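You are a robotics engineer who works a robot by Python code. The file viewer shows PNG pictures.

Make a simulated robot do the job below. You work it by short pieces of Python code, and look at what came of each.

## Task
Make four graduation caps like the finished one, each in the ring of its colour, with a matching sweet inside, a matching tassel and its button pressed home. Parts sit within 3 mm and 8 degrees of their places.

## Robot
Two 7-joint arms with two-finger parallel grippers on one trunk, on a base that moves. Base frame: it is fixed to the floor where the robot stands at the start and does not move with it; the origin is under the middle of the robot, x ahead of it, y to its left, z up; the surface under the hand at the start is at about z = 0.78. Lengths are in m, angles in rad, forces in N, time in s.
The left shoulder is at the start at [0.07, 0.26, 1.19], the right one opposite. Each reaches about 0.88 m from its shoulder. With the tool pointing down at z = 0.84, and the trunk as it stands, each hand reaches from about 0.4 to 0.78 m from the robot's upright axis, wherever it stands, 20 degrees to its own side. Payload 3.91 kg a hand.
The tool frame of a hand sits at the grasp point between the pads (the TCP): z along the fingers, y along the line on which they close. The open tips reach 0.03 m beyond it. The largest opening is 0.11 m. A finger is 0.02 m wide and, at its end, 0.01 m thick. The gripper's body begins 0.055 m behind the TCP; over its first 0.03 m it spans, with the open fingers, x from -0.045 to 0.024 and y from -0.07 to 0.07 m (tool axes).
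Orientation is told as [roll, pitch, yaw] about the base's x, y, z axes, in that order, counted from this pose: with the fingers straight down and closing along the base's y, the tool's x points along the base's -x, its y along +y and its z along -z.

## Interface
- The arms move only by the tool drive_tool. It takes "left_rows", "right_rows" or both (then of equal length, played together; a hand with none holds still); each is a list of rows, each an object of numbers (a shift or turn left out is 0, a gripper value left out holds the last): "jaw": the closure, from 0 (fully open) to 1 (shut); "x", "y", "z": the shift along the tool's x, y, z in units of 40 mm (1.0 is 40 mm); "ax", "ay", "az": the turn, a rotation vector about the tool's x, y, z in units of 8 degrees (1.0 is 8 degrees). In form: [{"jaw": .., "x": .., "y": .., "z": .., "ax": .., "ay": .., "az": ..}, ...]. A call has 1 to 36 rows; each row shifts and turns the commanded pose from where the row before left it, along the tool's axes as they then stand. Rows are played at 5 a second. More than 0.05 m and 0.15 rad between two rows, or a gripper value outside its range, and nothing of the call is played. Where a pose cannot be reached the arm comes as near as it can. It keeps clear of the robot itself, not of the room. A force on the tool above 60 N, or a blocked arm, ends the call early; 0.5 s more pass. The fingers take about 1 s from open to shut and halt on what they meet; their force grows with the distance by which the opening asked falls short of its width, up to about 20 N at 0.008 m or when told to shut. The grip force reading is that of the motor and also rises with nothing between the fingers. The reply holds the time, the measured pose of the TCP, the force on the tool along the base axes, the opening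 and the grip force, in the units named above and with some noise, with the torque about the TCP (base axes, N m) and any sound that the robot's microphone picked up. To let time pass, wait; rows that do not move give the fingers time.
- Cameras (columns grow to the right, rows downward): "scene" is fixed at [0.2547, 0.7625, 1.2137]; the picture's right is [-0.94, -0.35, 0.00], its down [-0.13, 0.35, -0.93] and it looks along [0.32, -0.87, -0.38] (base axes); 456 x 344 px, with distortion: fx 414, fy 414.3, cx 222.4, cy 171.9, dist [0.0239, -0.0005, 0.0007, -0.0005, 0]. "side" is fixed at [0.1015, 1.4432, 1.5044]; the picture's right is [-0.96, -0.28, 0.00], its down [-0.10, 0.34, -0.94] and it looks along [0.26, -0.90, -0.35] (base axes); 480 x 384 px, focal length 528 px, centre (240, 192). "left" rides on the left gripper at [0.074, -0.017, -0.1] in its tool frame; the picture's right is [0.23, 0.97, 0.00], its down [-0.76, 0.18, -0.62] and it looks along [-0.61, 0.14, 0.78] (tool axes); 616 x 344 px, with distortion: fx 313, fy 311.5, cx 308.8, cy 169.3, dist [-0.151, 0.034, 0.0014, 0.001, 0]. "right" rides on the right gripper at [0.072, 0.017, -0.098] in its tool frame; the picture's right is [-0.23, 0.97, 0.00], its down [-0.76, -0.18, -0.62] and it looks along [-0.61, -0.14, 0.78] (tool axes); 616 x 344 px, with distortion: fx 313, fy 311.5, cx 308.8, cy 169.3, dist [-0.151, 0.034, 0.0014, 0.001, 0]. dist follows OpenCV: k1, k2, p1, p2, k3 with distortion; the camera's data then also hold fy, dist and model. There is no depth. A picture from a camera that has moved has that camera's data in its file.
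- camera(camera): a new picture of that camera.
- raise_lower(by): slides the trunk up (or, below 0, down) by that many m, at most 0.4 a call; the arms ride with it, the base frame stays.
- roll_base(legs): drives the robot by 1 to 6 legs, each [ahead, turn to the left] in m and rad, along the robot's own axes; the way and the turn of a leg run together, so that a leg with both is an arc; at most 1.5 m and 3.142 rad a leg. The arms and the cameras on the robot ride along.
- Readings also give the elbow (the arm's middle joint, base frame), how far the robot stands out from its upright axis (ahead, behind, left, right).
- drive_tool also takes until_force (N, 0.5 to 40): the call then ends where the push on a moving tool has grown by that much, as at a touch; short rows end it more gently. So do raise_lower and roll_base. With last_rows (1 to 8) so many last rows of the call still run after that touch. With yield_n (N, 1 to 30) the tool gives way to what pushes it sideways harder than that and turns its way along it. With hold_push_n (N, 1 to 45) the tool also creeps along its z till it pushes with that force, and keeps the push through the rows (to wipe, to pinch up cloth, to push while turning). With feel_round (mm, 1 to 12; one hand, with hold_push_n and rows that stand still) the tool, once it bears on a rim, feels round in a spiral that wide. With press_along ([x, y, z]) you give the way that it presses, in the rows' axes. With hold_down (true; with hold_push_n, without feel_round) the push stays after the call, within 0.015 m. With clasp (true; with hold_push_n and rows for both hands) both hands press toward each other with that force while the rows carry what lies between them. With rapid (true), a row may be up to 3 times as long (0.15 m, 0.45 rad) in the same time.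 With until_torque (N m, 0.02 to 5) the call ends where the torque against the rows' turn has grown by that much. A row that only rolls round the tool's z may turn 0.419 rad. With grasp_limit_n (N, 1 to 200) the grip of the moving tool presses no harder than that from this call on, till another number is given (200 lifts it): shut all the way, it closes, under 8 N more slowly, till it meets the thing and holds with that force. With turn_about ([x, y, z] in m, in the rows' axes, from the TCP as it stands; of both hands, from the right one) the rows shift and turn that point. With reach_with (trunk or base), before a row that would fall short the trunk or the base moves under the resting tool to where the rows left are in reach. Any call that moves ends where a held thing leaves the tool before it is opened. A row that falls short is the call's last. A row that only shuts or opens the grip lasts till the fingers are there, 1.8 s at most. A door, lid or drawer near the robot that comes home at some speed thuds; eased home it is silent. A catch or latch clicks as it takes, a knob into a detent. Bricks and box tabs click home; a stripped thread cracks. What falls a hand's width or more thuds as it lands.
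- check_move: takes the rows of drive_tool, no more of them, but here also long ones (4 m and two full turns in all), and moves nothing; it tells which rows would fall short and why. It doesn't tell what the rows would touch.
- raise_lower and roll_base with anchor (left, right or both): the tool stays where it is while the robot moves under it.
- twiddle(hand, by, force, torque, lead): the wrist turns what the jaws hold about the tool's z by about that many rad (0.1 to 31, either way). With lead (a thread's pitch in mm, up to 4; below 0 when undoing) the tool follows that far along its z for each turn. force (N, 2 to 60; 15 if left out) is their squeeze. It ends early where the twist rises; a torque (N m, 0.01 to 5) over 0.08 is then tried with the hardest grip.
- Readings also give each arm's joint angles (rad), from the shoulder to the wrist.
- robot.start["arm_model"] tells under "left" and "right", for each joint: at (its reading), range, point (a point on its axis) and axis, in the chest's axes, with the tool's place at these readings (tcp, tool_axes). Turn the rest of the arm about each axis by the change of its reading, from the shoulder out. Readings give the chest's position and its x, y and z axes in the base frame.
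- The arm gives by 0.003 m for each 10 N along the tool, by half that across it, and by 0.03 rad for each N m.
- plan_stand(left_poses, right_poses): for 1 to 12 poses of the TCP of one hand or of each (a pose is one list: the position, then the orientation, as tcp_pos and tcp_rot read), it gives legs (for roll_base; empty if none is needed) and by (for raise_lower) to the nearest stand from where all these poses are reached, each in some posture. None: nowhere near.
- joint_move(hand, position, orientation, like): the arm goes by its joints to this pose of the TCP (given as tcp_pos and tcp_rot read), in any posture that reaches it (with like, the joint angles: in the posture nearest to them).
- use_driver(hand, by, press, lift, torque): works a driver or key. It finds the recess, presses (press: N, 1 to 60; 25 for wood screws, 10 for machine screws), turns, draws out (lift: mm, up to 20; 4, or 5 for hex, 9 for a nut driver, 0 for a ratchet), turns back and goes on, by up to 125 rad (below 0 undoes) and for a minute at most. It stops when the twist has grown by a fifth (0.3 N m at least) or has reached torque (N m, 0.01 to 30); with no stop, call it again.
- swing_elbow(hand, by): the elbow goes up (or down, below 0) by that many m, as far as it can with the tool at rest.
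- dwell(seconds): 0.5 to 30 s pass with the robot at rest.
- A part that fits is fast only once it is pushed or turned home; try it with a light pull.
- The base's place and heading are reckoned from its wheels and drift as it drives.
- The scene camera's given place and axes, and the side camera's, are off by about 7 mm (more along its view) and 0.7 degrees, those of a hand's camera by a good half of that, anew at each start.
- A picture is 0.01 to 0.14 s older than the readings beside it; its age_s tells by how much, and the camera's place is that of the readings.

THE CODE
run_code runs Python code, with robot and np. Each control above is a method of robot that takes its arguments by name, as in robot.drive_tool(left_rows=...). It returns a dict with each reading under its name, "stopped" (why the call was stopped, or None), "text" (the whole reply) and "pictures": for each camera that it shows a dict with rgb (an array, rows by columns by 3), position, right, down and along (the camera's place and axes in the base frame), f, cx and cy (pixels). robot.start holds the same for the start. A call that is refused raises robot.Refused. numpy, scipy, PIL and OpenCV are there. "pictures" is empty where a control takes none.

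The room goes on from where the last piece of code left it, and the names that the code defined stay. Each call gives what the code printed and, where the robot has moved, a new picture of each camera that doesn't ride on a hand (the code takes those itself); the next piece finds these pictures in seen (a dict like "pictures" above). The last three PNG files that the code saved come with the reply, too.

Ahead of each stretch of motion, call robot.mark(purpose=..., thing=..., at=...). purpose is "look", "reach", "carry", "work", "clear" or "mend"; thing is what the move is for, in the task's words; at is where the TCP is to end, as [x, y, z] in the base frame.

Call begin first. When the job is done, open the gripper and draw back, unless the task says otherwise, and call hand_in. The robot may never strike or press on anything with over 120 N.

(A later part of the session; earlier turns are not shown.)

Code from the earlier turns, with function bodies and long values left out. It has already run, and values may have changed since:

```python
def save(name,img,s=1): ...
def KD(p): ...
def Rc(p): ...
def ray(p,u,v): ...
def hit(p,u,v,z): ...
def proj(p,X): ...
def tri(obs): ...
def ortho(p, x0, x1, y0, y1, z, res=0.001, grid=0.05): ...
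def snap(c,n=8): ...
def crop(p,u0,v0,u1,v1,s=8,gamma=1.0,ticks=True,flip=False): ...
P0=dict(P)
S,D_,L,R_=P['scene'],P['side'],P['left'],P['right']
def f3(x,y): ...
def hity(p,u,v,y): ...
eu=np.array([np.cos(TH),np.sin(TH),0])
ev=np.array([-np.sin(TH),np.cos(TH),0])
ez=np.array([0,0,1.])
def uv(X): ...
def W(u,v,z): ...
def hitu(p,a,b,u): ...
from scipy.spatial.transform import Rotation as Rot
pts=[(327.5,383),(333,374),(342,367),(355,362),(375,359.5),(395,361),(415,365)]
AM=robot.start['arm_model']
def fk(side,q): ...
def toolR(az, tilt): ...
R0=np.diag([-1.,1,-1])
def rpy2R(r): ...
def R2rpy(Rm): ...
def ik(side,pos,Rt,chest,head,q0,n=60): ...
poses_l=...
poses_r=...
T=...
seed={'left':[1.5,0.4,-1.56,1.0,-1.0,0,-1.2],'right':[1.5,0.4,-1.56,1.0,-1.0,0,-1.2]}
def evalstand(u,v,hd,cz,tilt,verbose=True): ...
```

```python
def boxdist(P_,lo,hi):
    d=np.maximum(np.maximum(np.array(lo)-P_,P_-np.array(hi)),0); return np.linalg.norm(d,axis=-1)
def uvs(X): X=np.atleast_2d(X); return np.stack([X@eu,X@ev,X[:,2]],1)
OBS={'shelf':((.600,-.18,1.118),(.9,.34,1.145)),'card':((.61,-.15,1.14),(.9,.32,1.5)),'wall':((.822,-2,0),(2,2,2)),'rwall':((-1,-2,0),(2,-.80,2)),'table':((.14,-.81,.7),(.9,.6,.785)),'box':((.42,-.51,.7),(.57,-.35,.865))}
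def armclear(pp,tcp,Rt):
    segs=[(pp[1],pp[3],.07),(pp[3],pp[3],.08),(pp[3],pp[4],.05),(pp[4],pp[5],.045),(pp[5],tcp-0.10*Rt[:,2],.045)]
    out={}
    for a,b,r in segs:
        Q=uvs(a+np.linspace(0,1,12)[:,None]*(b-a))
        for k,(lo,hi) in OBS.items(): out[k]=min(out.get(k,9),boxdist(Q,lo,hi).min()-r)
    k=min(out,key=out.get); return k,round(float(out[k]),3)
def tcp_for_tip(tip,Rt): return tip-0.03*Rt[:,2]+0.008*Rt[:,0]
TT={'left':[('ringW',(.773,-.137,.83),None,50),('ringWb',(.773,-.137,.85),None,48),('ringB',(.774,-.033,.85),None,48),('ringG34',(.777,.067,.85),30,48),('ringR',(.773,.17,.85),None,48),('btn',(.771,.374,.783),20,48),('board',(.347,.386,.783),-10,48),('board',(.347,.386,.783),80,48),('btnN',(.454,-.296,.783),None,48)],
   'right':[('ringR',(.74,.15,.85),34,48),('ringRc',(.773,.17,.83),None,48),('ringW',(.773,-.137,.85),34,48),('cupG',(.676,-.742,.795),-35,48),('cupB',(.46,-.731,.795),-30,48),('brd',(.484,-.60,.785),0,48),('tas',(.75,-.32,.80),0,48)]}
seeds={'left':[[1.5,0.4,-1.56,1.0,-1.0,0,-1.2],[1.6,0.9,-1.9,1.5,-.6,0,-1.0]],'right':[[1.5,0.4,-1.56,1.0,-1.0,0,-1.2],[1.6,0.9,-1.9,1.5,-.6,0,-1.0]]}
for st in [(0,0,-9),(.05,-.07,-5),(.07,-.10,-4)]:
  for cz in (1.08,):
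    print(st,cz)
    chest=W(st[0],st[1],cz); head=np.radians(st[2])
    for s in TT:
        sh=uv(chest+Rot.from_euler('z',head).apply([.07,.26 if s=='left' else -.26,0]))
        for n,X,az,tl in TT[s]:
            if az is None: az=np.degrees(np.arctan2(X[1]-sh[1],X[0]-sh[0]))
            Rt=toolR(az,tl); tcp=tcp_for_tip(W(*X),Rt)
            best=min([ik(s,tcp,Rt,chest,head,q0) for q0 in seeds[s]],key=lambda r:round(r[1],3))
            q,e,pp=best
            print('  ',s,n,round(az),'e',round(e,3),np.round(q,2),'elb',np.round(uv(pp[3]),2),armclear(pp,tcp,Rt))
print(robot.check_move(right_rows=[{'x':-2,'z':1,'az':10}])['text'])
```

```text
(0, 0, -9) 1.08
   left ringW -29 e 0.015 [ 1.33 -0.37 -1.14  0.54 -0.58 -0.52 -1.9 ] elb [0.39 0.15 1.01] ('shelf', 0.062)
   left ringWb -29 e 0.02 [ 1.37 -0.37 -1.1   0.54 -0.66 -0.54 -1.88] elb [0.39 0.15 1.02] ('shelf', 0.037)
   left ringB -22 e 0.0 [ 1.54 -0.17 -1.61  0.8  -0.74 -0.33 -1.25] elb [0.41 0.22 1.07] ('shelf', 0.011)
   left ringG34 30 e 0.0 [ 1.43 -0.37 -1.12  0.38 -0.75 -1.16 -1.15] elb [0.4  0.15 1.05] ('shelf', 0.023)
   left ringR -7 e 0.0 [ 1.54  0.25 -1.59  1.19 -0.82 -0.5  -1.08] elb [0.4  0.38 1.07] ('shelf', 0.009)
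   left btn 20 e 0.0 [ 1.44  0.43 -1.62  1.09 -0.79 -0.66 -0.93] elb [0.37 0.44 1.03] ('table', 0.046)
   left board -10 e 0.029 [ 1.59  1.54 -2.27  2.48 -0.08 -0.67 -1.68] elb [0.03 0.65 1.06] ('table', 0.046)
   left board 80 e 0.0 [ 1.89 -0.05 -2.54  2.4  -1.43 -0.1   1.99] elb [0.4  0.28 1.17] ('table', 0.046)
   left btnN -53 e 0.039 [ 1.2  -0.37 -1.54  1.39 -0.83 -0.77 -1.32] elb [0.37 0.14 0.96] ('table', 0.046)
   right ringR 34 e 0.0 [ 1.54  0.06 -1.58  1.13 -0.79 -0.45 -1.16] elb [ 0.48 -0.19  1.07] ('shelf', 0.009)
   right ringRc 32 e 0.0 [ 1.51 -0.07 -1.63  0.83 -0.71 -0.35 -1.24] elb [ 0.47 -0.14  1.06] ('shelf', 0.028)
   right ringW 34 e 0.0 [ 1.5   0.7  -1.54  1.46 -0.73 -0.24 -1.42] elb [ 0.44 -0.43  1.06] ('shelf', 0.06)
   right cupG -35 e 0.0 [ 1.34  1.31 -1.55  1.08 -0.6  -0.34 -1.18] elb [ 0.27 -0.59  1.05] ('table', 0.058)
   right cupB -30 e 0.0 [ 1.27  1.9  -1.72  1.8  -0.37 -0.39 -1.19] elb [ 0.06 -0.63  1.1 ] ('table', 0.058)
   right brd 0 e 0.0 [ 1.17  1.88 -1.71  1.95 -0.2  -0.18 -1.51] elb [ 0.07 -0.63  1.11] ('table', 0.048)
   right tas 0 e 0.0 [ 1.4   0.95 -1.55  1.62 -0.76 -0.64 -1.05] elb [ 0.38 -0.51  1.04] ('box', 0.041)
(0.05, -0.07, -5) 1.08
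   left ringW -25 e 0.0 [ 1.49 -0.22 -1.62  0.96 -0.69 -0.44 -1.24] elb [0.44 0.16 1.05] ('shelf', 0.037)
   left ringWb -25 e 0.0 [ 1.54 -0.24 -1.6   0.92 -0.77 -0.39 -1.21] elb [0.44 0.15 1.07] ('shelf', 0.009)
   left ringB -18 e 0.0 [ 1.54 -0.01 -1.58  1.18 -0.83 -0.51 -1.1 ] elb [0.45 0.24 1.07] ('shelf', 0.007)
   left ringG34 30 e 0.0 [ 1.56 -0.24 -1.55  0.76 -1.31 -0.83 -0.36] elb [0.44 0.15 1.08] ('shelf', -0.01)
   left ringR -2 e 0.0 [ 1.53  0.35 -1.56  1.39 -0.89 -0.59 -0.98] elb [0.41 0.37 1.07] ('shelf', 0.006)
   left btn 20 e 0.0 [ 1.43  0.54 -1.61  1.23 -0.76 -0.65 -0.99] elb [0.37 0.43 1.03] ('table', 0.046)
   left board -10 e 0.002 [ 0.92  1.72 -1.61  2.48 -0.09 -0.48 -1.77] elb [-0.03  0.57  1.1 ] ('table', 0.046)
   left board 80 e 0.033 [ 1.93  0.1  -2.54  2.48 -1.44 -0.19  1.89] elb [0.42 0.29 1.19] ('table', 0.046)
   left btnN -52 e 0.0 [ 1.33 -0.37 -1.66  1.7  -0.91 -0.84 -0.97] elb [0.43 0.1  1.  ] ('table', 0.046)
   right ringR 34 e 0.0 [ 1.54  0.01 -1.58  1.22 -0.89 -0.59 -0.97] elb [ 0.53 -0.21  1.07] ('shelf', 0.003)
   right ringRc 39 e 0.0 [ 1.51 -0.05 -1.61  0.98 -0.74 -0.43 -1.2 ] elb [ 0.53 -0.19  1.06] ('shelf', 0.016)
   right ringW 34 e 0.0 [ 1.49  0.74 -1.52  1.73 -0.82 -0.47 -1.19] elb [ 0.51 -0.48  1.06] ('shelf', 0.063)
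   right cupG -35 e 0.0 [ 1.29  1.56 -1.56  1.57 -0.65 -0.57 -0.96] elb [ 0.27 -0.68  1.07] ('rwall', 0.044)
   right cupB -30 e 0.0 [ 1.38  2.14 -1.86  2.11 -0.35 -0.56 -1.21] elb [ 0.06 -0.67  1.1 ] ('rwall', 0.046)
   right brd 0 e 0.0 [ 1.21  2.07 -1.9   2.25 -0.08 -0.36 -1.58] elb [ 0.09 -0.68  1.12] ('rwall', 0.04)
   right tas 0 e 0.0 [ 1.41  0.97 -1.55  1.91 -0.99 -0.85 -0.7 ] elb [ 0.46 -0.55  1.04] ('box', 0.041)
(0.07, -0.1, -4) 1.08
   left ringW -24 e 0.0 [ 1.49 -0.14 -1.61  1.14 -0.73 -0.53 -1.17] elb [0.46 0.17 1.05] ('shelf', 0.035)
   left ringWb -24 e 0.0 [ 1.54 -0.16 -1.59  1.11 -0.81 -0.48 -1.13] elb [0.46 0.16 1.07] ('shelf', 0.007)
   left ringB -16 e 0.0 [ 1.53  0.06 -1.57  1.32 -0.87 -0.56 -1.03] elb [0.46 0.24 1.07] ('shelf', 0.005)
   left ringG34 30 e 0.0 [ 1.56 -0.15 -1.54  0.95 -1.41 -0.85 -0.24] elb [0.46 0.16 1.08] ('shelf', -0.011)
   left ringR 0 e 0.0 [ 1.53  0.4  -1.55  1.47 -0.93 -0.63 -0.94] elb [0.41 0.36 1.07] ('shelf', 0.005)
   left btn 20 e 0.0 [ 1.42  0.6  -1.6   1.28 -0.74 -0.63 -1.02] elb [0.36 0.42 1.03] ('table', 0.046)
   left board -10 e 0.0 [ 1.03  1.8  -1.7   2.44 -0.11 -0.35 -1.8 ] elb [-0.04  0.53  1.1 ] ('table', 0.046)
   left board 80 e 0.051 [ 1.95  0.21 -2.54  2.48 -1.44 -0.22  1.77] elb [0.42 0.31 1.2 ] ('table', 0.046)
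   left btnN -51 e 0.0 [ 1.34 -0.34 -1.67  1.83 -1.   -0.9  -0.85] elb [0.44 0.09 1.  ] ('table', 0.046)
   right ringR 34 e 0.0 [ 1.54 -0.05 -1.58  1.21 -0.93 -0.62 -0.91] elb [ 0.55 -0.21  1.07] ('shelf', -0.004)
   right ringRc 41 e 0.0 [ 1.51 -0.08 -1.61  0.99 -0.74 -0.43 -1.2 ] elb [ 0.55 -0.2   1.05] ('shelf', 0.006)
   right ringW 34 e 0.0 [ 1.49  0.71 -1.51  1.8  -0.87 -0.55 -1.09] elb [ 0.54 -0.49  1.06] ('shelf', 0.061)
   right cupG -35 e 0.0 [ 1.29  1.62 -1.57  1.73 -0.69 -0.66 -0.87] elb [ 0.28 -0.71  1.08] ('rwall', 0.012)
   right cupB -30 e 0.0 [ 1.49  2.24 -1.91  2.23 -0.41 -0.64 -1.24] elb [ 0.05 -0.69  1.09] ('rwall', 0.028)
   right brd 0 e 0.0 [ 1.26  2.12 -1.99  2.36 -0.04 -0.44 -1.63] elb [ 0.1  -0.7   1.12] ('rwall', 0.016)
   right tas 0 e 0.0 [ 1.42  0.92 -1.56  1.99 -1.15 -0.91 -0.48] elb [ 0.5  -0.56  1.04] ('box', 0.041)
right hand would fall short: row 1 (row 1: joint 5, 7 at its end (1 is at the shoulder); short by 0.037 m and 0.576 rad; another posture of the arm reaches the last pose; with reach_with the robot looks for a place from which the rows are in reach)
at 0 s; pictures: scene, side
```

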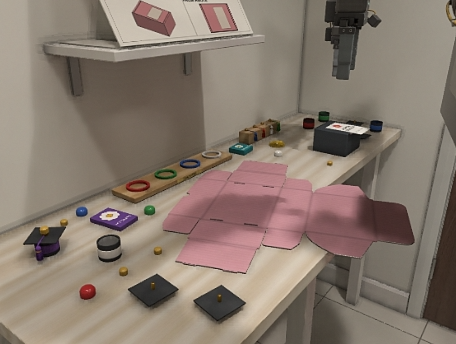

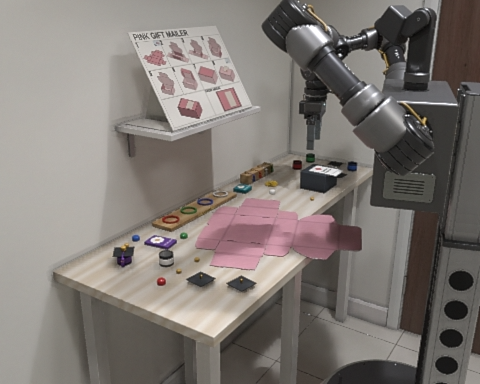

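```python
TT={'left':[('cupW',(.594,.394,.795),0,57),('ringW',(.773,-.137,.825),None,57),('ringB',(.774,-.033,.85),None,50),('ringG',(.777,.067,.835),10,50),('ringR',(.773,.17,.85),None,50),('btn',(.771,.374,.783),20,50),('board',(.347,.386,.783),-60,50),('board',(.347,.386,.783),-90,50),('btnN',(.454,-.296,.783),None,55),('btn2',(.533,.335,.783),0,50)],
   'right':[('ringR',(.74,.15,.84),30,50),('ringRc',(.773,.17,.825),None,55),('ringW',(.773,-.137,.85),30,50),('cupG',(.676,-.742,.795),-35,55),('cupB',(.46,-.731,.795),-30,50),('brd',(.484,-.60,.785),0,50),('brd2',(.556,-.74,.785),-35,50),('tas',(.75,-.32,.80),0,50),('btnN',(.454,-.296,.783),-60,45),('btnN',(.454,-.296,.783),0,45),('btnN',(.454,-.296,.783),-20,40)]}
seeds={s:[[1.9,0.5,-2.2,1.2,-.5,0,-1.0],[1.5,0.4,-1.56,1.0,-1.0,0,-1.2],[1.0,1.9,-1.5,2.2,-.3,0,-1.5]] for s in TT}
for st in [(0,0,-12)]:
  for cz in (1.08,):
    print(st,cz)
    chest=W(st[0],st[1],cz); head=np.radians(st[2])
    for s in TT:
        sh=uv(chest+Rot.from_euler('z',head).apply([.07,.26 if s=='left' else -.26,0]))
        for n,X,az,tl in TT[s]:
            if az is None: az=np.degrees(np.arctan2(X[1]-sh[1],X[0]-sh[0]))
            Rt=toolR(az,tl); tcp=tcp_for_tip(W(*X),Rt)
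            best=min([ik(s,tcp,Rt,chest,head,q0) for q0 in seeds[s]],key=lambda r:round(r[1],3))
            q,e,pp=best
            print('  ',s,n,round(az),'e',round(e,3),np.round(q,2),'elb',np.round(uv(pp[3]),2),armclear(pp,tcp,Rt))
save('a.png',np.hstack([crop(D_,250,0,420,160,5,0.6),crop(S,305,0,400,100,8,0.6)]))
```

```text
(0, 0, -12) 1.08
   left cupW 0 e 0.0 [ 1.75  1.01 -2.32  2.04 -0.1  -0.81 -1.16] elb [0.25 0.59 1.1 ] ('table', 0.043)
   left ringW -29 e 0.0 [ 1.58 -0.31 -2.1   0.75 -0.38 -0.2  -0.93] elb [0.41 0.15 1.07] ('shelf', 0.07)
   left ringB -22 e 0.0 [ 1.72 -0.12 -2.08  1.01 -0.55 -0.21 -0.8 ] elb [0.43 0.22 1.12] ('shelf', 0.016)
   left ringG 10 e 0.0 [ 1.69 -0.15 -2.04  0.95 -0.95 -0.45 -0.35] elb [0.42 0.21 1.11] ('shelf', 0.019)
   left ringR -7 e 0.0 [ 1.79  0.26 -2.12  1.34 -0.59 -0.38 -0.7 ] elb [0.41 0.36 1.14] ('shelf', 0.014)
   left btn 20 e 0.0 [ 1.67  0.43 -2.16  1.23 -0.67 -0.52 -0.51] elb [0.39 0.42 1.1 ] ('table', 0.043)
   left board -60 e 0.0 [ 2.1   1.69 -2.43  2.2  -0.63  0.28 -2.17] elb [0.01 0.64 1.05] ('table', 0.043)
   left board -90 e 0.0 [ 2.08  1.36 -2.53  1.95 -0.65  0.7  -2.53] elb [0.12 0.64 1.11] ('table', 0.043)
   left btnN -54 e 0.0 [ 1.44 -0.37 -1.85  1.51 -0.52 -0.75 -1.08] elb [0.4  0.12 1.03] ('table', 0.034)
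   left btn2 0 e 0.0 [ 1.8   0.88 -2.31  2.24 -0.48 -0.98 -0.74] elb [0.29 0.56 1.12] ('table', 0.043)
   right ringR 30 e 0.0 [ 1.73 -0.11 -2.07  1.11 -0.57 -0.29 -0.75] elb [ 0.45 -0.16  1.12] ('shelf', 0.028)
   right ringRc 32 e 0.0 [ 1.63 -0.16 -2.1   0.91 -0.42 -0.26 -0.88] elb [ 0.45 -0.14  1.09] ('shelf', 0.051)
   right ringW 30 e 0.0 [ 1.82  0.54 -2.19  1.48 -0.34 -0.18 -1.06] elb [ 0.43 -0.4   1.15] ('shelf', 0.051)
   right cupG -35 e 0.0 [ 1.78  1.18 -2.39  1.16 -0.3  -0.35 -0.87] elb [ 0.28 -0.58  1.09] ('table', 0.046)
   right cupB -30 e 0.0 [ 2.28  1.99 -2.22  1.78 -0.74 -0.53 -1.46] elb [ 0.03 -0.62  0.98] ('table', 0.055)
   right brd 0 e 0.0 [ 2.16  1.95 -2.26  1.93 -0.62 -0.25 -1.68] elb [ 0.03 -0.62  1.  ] ('table', 0.045)
   right brd2 -35 e 0.0 [ 2.09  1.55 -2.46  1.54 -0.46 -0.48 -1.08] elb [ 0.15 -0.63  1.07] ('table', 0.045)
   right tas 0 e 0.0 [ 1.79  0.76 -2.25  1.61 -0.46 -0.54 -0.79] elb [ 0.39 -0.48  1.12] ('box', 0.035)
   right btnN -60 e 0.0 [ 1.93  0.   -2.54  2.34 -1.4  -0.22  1.76] elb [ 0.45 -0.21  1.19] ('table', 0.051)
   right btnN 0 e 0.033 [ 1.89  0.94 -2.54  2.48 -0.58 -1.14 -0.46] elb [ 0.34 -0.53  1.13] ('box', 0.032)
   right btnN -20 e 0.03 [ 1.92  0.34 -2.54  2.48 -1.35 -0.82  1.03] elb [ 0.45 -0.34  1.18] ('box', 0.047)
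at 0 s; pictures: a.png
```

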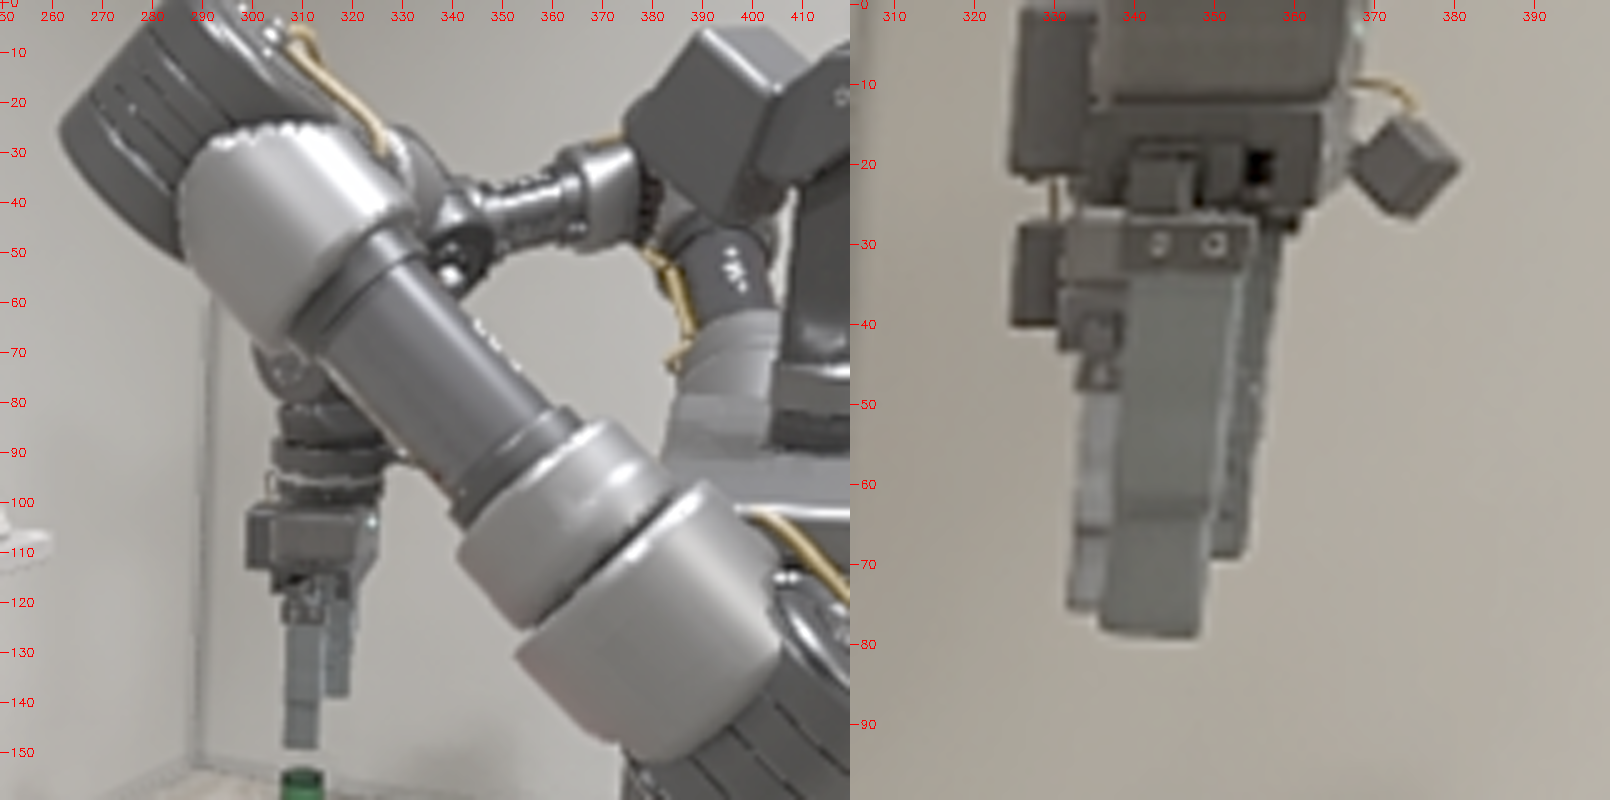

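```python
LOG=[]
def show(r,sides=('left','right')):
    print('t',r.get('time'),'stopped:',r['stopped'])
    for s in sides:
        if s+'_tcp_pos' not in r: continue
        Rm=rpy2R(r[s+'_tcp_rot']); z=Rm[:,2]
        print(' ',s,'uvz',uv(r[s+'_tcp_pos']),'az %.1f tilt %.1f'%(np.degrees(np.arctan2(Rm[:,1]@eu,-Rm[:,1]@ev)),np.degrees(np.arccos(-z[2]))),'F',r[s+'_wrist_force'],'open',r[s+'_opening'],'grip',r[s+'_gripper_force'],'\n     q',r[s+'_joint angles'],'elbow',uv(r[s+'_elbow']))
    print('  chest',r.get('chest position'),'base',r.get('robot x, y, heading'))
    ex=[l for l in r['text'].split('\n') if not any(l.startswith(k) for k in ('time','left_','right_','trunk travel','robot x','stands','chest'))]
    if ex: print('  >>',ex)
robot.mark(purpose='reach',thing='white cup and red cup',at=[0.295,-0.112,1.03])
r=robot.roll_base(legs=[[0,-0.21]]); show(r)
r=robot.raise_lower(by=-0.10); show(r); last=r
P1={c:snap(c,6) for c in ('left','right')}
save('a.png',np.vstack([P1['left']['rgb'][::-1,::-1],P1['right']['rgb'][::-1,::-1]]),2)
```

```text
t 1.6 stopped: None
  left uvz [ 0.3153 -0.0267  1.124 ] az -175.8 tilt 0.1 F [-0.6, 0.9, -0.3] open 0.1101 grip 0.1 
     q [2.302, -0.094, -1.566, 2.016, -1.143, 0.613, -2.461] elbow [0.3343 0.2177 1.4378]
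  right uvz [ 0.4057 -0.4865  1.0559] az -175.8 tilt 0.1 F [-0.1, -0.1, 0.3] open 0.11 grip 0.0 
     q [-0.227, 2.098, 0.187, 2.079, -1.244, 0.407, 2.258] elbow [ 0.1843 -0.5725  1.373 ]
  chest [-0.0005, -0.0008, 1.19] base [-0.0014, 0.0006, -0.212]
t 3.4 stopped: None
  left uvz [ 0.3161 -0.0261  1.0257] az -175.8 tilt 0.1 F [0.6, 0.4, -0.3] open 0.1101 grip 0.0 
     q [2.302, -0.094, -1.564, 2.016, -1.143, 0.613, -2.461] elbow [0.3321 0.2167 1.3416]
  right uvz [ 0.4055 -0.4861  0.9567] az -175.8 tilt 0.1 F [-0.4, 0.6, -1.5] open 0.11 grip 0.1 
     q [-0.225, 2.098, 0.187, 2.079, -1.244, 0.408, 2.257] elbow [ 0.1844 -0.5695  1.2726]
  chest [-0.0002, -0.0002, 1.0897] base [-0.0014, 0.0006, -0.21]
at 3 s; pictures: scene, side, a.png
```

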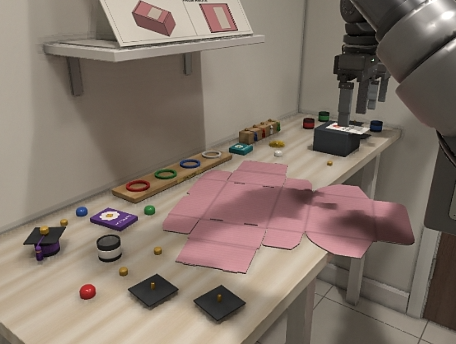

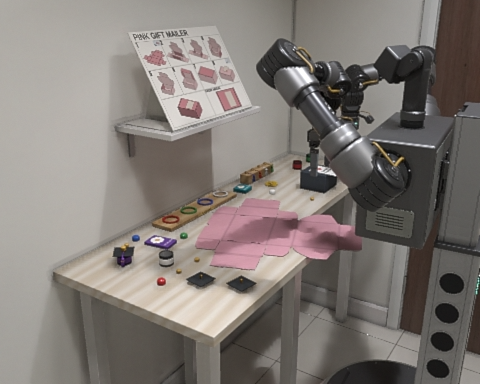

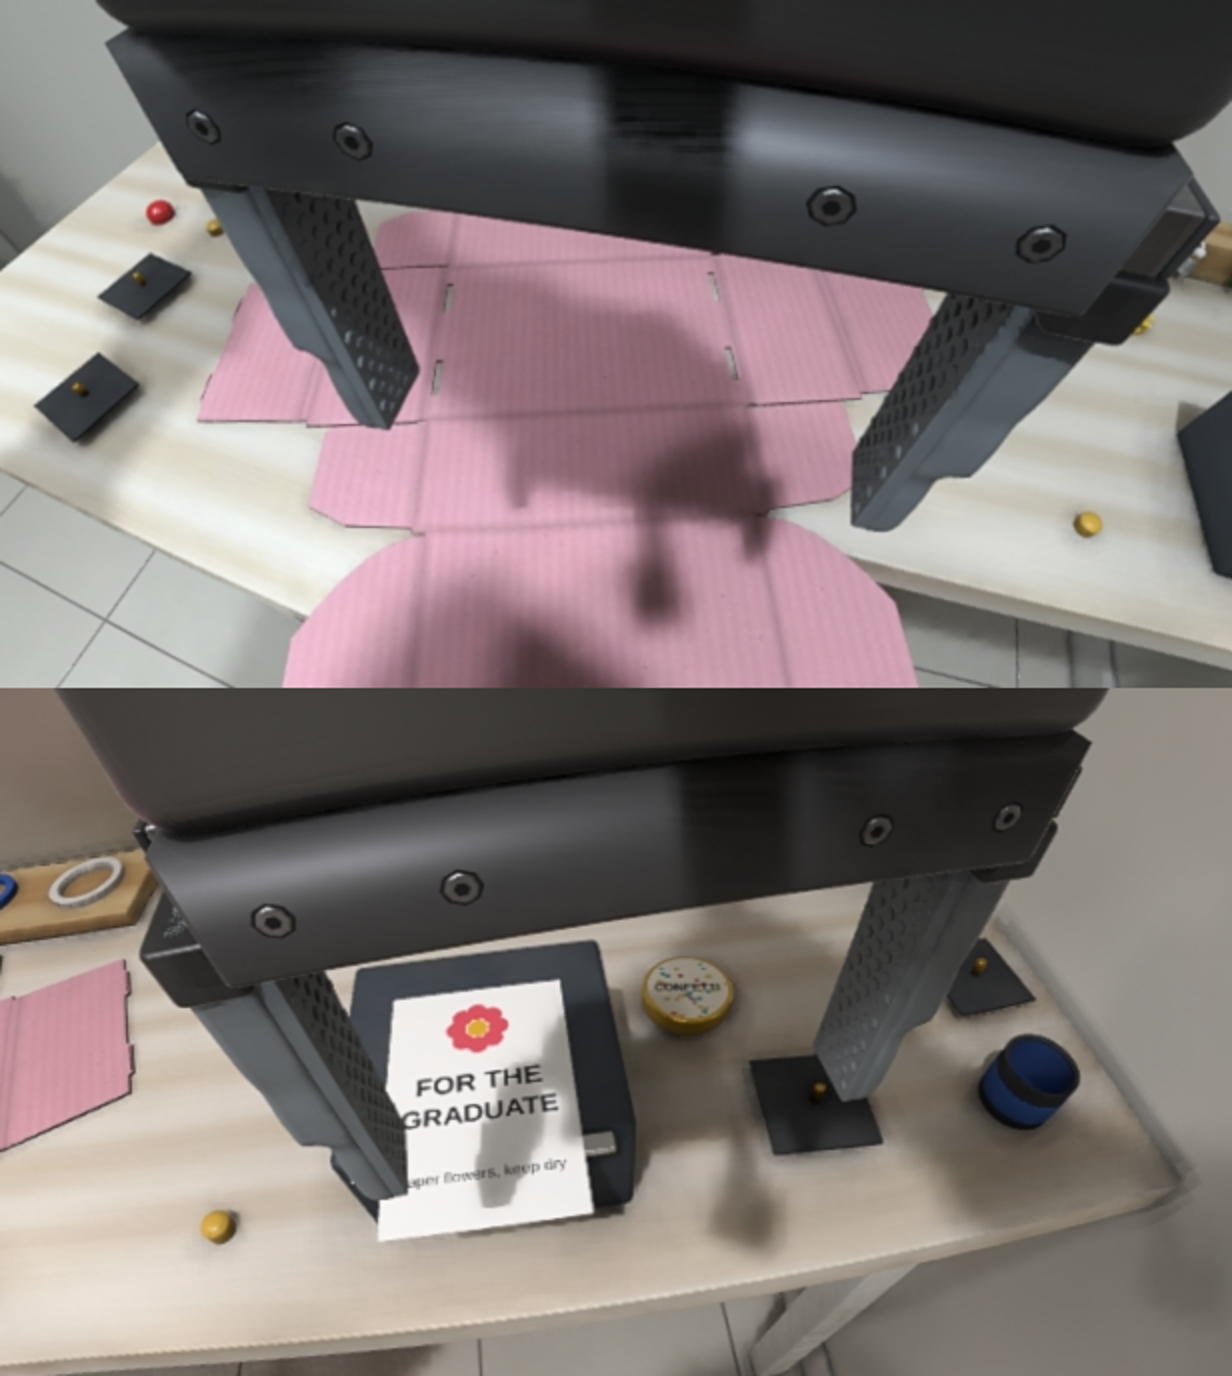

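```python
from scipy.interpolate import PchipInterpolator
MOUNT={}
for s in ('left','right'):
    p=P1[s]; Rt=rpy2R(last[s+'_tcp_rot']); t=np.array(last[s+'_tcp_pos'])
    print(s,Rt.T@(p['position']-t),'\n',Rc(p)@Rt)
    p=P0[s]; Rt=rpy2R(robot.start[s+'_tcp_rot']); t=np.array(robot.start[s+'_tcp_pos'])
    print(s,Rt.T@(p['position']-t),'\n',Rc(p)@Rt)
    print(proj(p,[t+Rt@np.array([x,y,.03]) for y in (-.055,.055) for x in (.01,-.01)]))
for i in range(3):
    p=robot.camera(camera='left')['pictures']['left']; print(p['position'],p['along'],p['age_s'])
def pose_of(r,s):
    Rm=rpy2R(r[s+'_tcp_rot']); X=uv(r[s+'_tcp_pos'])
    az=np.degrees(np.arctan2(Rm[:,1]@eu,-Rm[:,1]@ev)); d=np.cos(np.radians(az))*eu+np.sin(np.radians(az))*ev
    return np.r_[X,az,np.degrees(np.arctan2(Rm[:,2]@d,-Rm[2,2]))]
def path(keys,vl=0.04,va=0.125,nmin=2,ramp=2.0):
    # keys: rows of (u,v,z,az,tilt); smooth curve with eased ends
    K=np.array(keys,float)
    def cost(A): 
        d=np.diff(A,axis=0); return np.maximum(np.linalg.norm(d[:,:3],axis=1)/vl,np.radians(np.hypot(d[:,3],d[:,4]))/va)+1e-6
    s=np.r_[0,np.cumsum(np.sqrt(cost(K)))]
    f=PchipInterpolator(s,K,axis=0); Dn=f(np.linspace(0,s[-1],400)); c=np.r_[0,np.cumsum(cost(Dn))]
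    n=max(nmin,int(np.ceil(c[-1]))) 
    while True:
        i=np.arange(n)+.5; w=np.minimum(1,np.minimum(i,n-i)/ramp)
        if c[-1]/w.sum()<=1: break
        n+=1
    cc=np.cumsum(w)/w.sum()*c[-1]
    return np.stack([np.interp(cc,c,Dn[:,k]) for k in range(5)],1)
def rows_from(p0,Rm0,poses,jaw=None):
    rows=[];p=np.array(p0);Rm=Rm0
    for i,k in enumerate(poses):
        p1=W(*k[:3]);R1=toolR(k[3],k[4])
        d=Rm.T@(p1-p)/0.04; a=np.degrees(Rot.from_matrix(Rm.T@R1).as_rotvec())/8
        row=dict(x=d[0],y=d[1],z=d[2],ax=a[0],ay=a[1],az=a[2]); row={k_:float(v) for k_,v in row.items()}
        if jaw is not None: row['jaw']=float(jaw[i] if np.ndim(jaw) else jaw)
        rows.append(row);p=p1;Rm=R1
    return rows
def simulate(s,r,poses,pr=True):
    q=np.array(r[s+'_joint angles']); chest=np.array(r['chest position']); head=r['robot x, y, heading'][2]; worst=('',9)
    for i,k in enumerate(poses):
        Rt=toolR(k[3],k[4]); q,e,pp=ik(s,W(*k[:3]),Rt,chest,head,q); c=armclear(pp,W(*k[:3]),Rt)
        if c[1]<worst[1]: worst=c
        if pr and (i%3==0 or i==len(poses)-1 or e>.001): print(i,np.round(k,3),'e %.3f'%e,np.round(q,2),np.round(uv(pp[3]),2),c)
    return worst
kl=pose_of(last,'left'); kl[3]%=360; kr=pose_of(last,'right'); kr[3]%=360
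pl=path([kl,(.40,.16,1.0,290,20),(.50,.37,.90,360,57)])
pr_=path([kr,(.49,-.52,.955,270,15),(.60,-.57,.905,335,55)])
print(len(pl),len(pr_)); simulate('left',last,pl); simulate('right',last,pr_)
print(robot.check_move(left_rows=rows_from(last['left_tcp_pos'],rpy2R(last['left_tcp_rot']),pl))['text'])
print(robot.check_move(right_rows=rows_from(last['right_tcp_pos'],rpy2R(last['right_tcp_rot']),pr_))['text'])
save('a.png',np.hstack([crop(P1['left'],160,65,220,135,8),crop(P1['left'],390,110,450,180,8)]))
save('b.png',np.hstack([crop(P1['right'],170,115,230,185,8),crop(P1['right'],395,70,455,140,8)]))
```

```text
left [ 0.0733 -0.0156 -0.0983] 
 [[ 0.2258  0.9742  0.001 ]
 [-0.76    0.1769 -0.6254]
 [-0.6094  0.1404  0.7803]]
left [ 0.0695 -0.0164 -0.0999] 
 [[ 0.2295  0.9733 -0.0008]
 [-0.7624  0.1793 -0.6217]
 [-0.605   0.1433  0.7832]]
[[191.9753  73.4309]
 [191.0104 112.5525]
 [423.9344 122.8905]
 [407.3399 155.2158]]
right [ 0.0717  0.017  -0.0989] 
 [[-0.2289  0.9735  0.0001]
 [-0.7606 -0.1788 -0.6241]
 [-0.6075 -0.1429  0.7813]]
right [ 0.0715  0.0151 -0.1004] 
 [[-0.2286  0.9735 -0.0005]
 [-0.7613 -0.1791 -0.6231]
 [-0.6067 -0.1421  0.7821]]
[[197.7698 124.7618]
 [213.9351 156.6757]
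 [428.1558  75.9824]
 [428.8077 114.5709]]
[ 0.2214 -0.1134  1.1241] [ 0.6245  0.0111 -0.7809] 0.045
[ 0.2214 -0.1134  1.1241] [ 0.6245  0.0111 -0.7809] 0.045
[ 0.2214 -0.1134  1.1241] [ 0.6245  0.0111 -0.7809] 0.045
29 25
0 [  0.317  -0.024   1.026 185.958   0.17 ] e 0.000 [ 2.3  -0.09 -1.57  2.02 -1.15  0.61 -2.44] [0.33 0.22 1.34] ('card', 0.196)
3 [  0.329   0.003   1.025 204.972   1.907] e 0.000 [ 2.26 -0.01 -1.57  2.05 -1.17  0.62 -2.16] [0.34 0.25 1.33] ('card', 0.185)
6 [  0.343   0.034   1.022 225.6     4.802] e 0.000 [ 2.21  0.11 -1.57  2.1  -1.19  0.6  -1.87] [0.35 0.3  1.31] ('card', 0.175)
9 [  0.359   0.07    1.017 246.068   8.669] e 0.000 [ 2.15  0.26 -1.57  2.15 -1.18  0.55 -1.58] [0.36 0.35 1.3 ] ('card', 0.175)
12 [  0.376   0.109   1.01  266.35   13.418] e 0.000 [ 2.11  0.42 -1.58  2.22 -1.17  0.47 -1.32] [0.35 0.41 1.27] ('shelf', 0.177)
15 [  0.396   0.152   1.002 286.435  18.942] e 0.000 [ 2.07  0.6  -1.59  2.29 -1.16  0.35 -1.08] [0.33 0.47 1.25] ('shelf', 0.169)
18 [  0.418   0.2     0.989 306.137  25.678] e 0.000 [ 2.04  0.77 -1.61  2.36 -1.16  0.16 -0.87] [0.3  0.52 1.22] ('shelf', 0.166)
21 [  0.443   0.252   0.966 325.016  34.463] e 0.000 [ 1.97  0.93 -1.65  2.43 -1.15 -0.12 -0.71] [0.26 0.56 1.18] ('shelf', 0.17)
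24 [  0.47    0.309   0.935 342.979  44.999] e 0.000 [ 1.84  1.06 -1.7   2.45 -1.1  -0.5  -0.63] [0.23 0.59 1.14] ('table', 0.176)
27 [  0.497   0.365   0.903 358.617  55.95 ] e 0.000 [ 1.63  1.15 -1.72  2.39 -0.9  -0.9  -0.74] [0.21 0.61 1.1 ] ('table', 0.129)
28 [  0.5    0.37   0.9  360.    57.  ] e 0.000 [ 1.6   1.16 -1.72  2.38 -0.85 -0.94 -0.77] [0.2  0.61 1.09] ('table', 0.124)
0 [  0.407  -0.487   0.957 185.955   0.076] e 0.000 [-0.23  2.1   0.18  2.07 -1.24  0.41  2.22] [ 0.19 -0.57  1.27] ('box', 0.147)
3 [  0.422  -0.492   0.957 205.57    1.252] e 0.000 [-0.3   2.15  0.19  2.   -1.2   0.44  1.85] [ 0.2  -0.56  1.28] ('box', 0.147)
6 [  0.441  -0.5     0.956 226.783   4.344] e 0.000 [-0.39  2.24  0.19  1.92 -1.16  0.46  1.45] [ 0.23 -0.54  1.3 ] ('box', 0.146)
9 [  0.463  -0.509   0.956 247.727   8.932] e 0.000 [-0.48  2.33  0.17  1.85 -1.12  0.45  1.09] [ 0.26 -0.51  1.31] ('box', 0.145)
12 [  0.488  -0.519   0.955 268.422  14.543] e 0.000 [-0.53  2.4   0.15  1.83 -1.07  0.36  0.77] [ 0.28 -0.49  1.32] ('box', 0.142)
15 [  0.516  -0.531   0.95  288.443  22.142] e 0.000 [-0.56  2.44  0.12  1.84 -0.98  0.18  0.49] [ 0.29 -0.48  1.32] ('box', 0.132)
18 [  0.546  -0.545   0.936 307.018  32.823] e 0.000 [-0.59  2.41  0.08  1.9  -0.86 -0.12  0.23] [ 0.29 -0.49  1.31] ('box', 0.11)
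21 [  0.578  -0.559   0.918 324.207  45.628] e 0.000 [-0.61  2.29  0.03  1.93 -0.63 -0.47 -0.13] [ 0.28 -0.52  1.28] ('box', 0.078)
24 [  0.6    -0.57    0.905 335.     55.   ] e 0.000 [-0.62  2.14 -0.02  1.9  -0.3  -0.63 -0.56] [ 0.26 -0.56  1.24] ('box', 0.056)
every row is in reach
every row is in reach
at 3 s; pictures: scene, side, a.png, b.png
```

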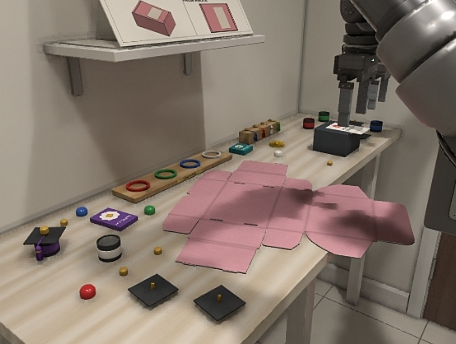

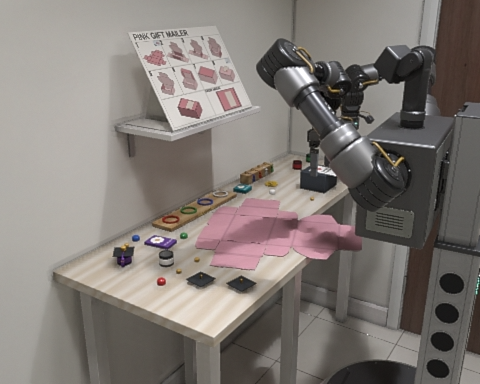

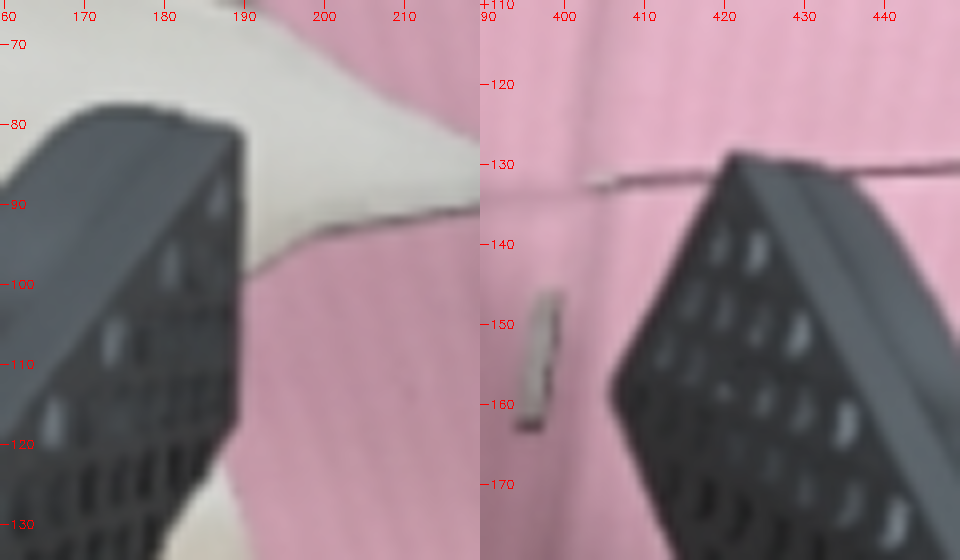

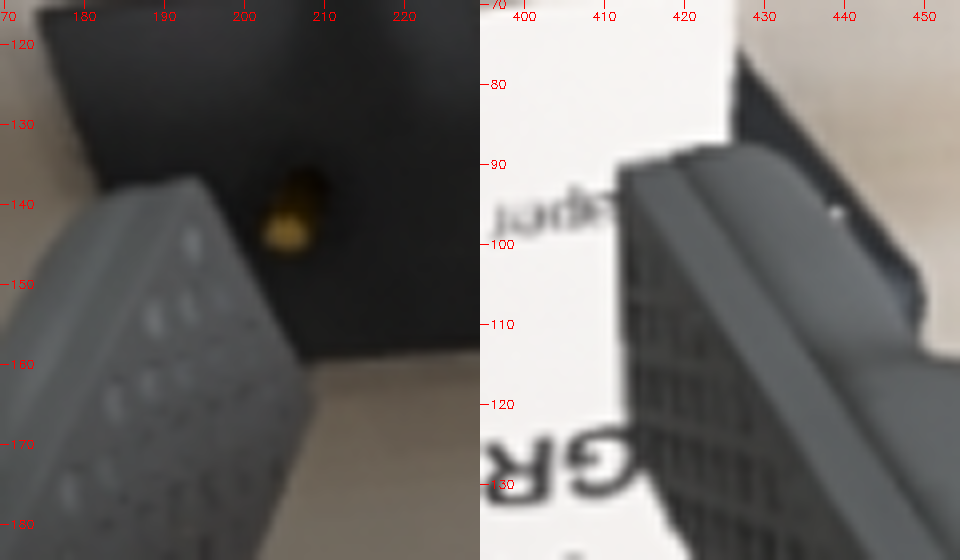

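```python
pl=path([kl,(.40,.16,1.0,290,20),(.52,.385,.90,360,57)])
n=len(pl)
va=0.125
while True:
    pr_=path([kr,(.49,-.54,.955,280,15),(.61,-.605,.905,352,55)],va=va)
    if len(pr_)<=n: break
    va+=0.002
while len(pr_)<n: pr_=np.vstack([pr_,pr_[-1]])
print(n,va,simulate('left',last,pl,False),simulate('right',last,pr_,False))
jw=np.linspace(0,0.25,n)
rl=rows_from(last['left_tcp_pos'],rpy2R(last['left_tcp_rot']),pl,jw); rr=rows_from(last['right_tcp_pos'],rpy2R(last['right_tcp_rot']),pr_,jw)
ck=robot.check_move(left_rows=rl,right_rows=rr)['text']; print(ck)
if 'every row' in ck:
    robot.mark(purpose='reach',thing='white cup and red cup',at=[float(x) for x in W(*pl[-1][:3])])
    last1=last
    last=robot.drive_tool(left_rows=rl,right_rows=rr); show(last)
    P2={c:snap(c,6) for c in ('left','right','scene','side')}; last2=last
    save('a.png',np.vstack([crop(P2['left'],0,0,616,230,2),crop(P2['right'],0,0,616,230,2)]))
```

```text
29 0.125 ('table', 0.124) ('box', 0.083)
every row is in reach
t 9.9 stopped: None
  left uvz [0.5184 0.3857 0.9006] az -0.0 tilt 56.9 F [-0.1, -1.0, -0.3] open 0.0821 grip 0.1 
     q [1.571, 1.189, -1.709, 2.3, -0.742, -0.876, -0.915] elbow [0.1985 0.617  1.0886]
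  right uvz [ 0.6107 -0.6049  0.9042] az -8.0 tilt 55.1 F [1.3, 0.2, -0.9] open 0.0821 grip 0.0 
     q [-0.485, 1.88, -0.033, 1.712, -0.15, -0.262, -1.117] elbow [ 0.1945 -0.6081  1.1766]
  chest [0.0014, 0.0017, 1.0931] base [-0.0014, 0.0006, -0.21]
  >> ["left joints allow a turn about the tool's z of: [2.094, -3.84]", "right joints allow a turn about the tool's z of: [4.189, -2.443]"]
at 10 s; pictures: scene, side, a.png
```

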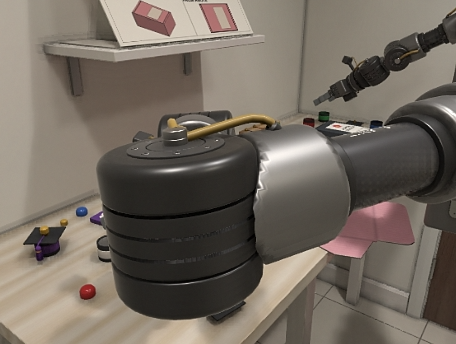

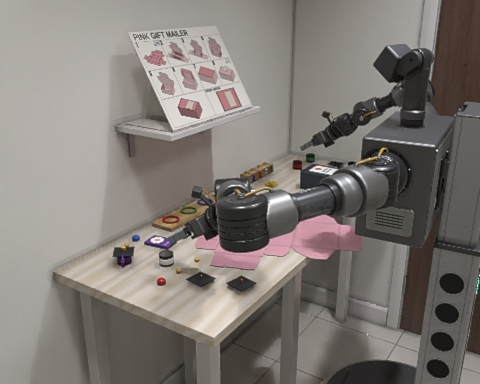

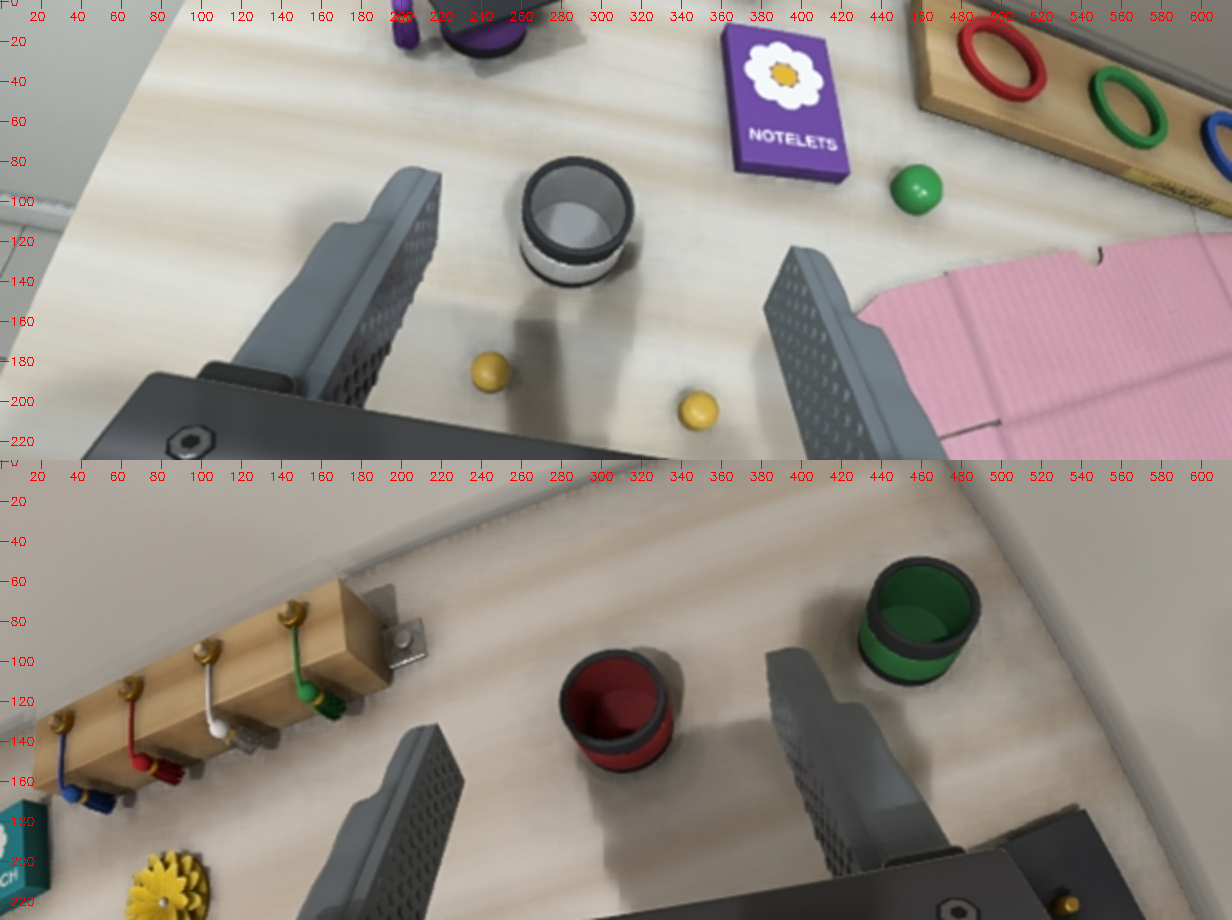

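```python
save('a.png',np.vstack([crop(P2['left'],180,0,616,230,3),crop(P0['left'],150,10,586,240,3)]))
save('b.png',np.vstack([crop(P1['left'],0,0,616,240,2.4,ticks=True)]))
save('c.png',np.vstack([crop(P2['right'],0,30,616,260,2.4,0.7),crop(P1['right'],0,30,616,260,2.4,0.7)]))
```

```text
at 10 s; pictures: a.png, b.png, c.png
```

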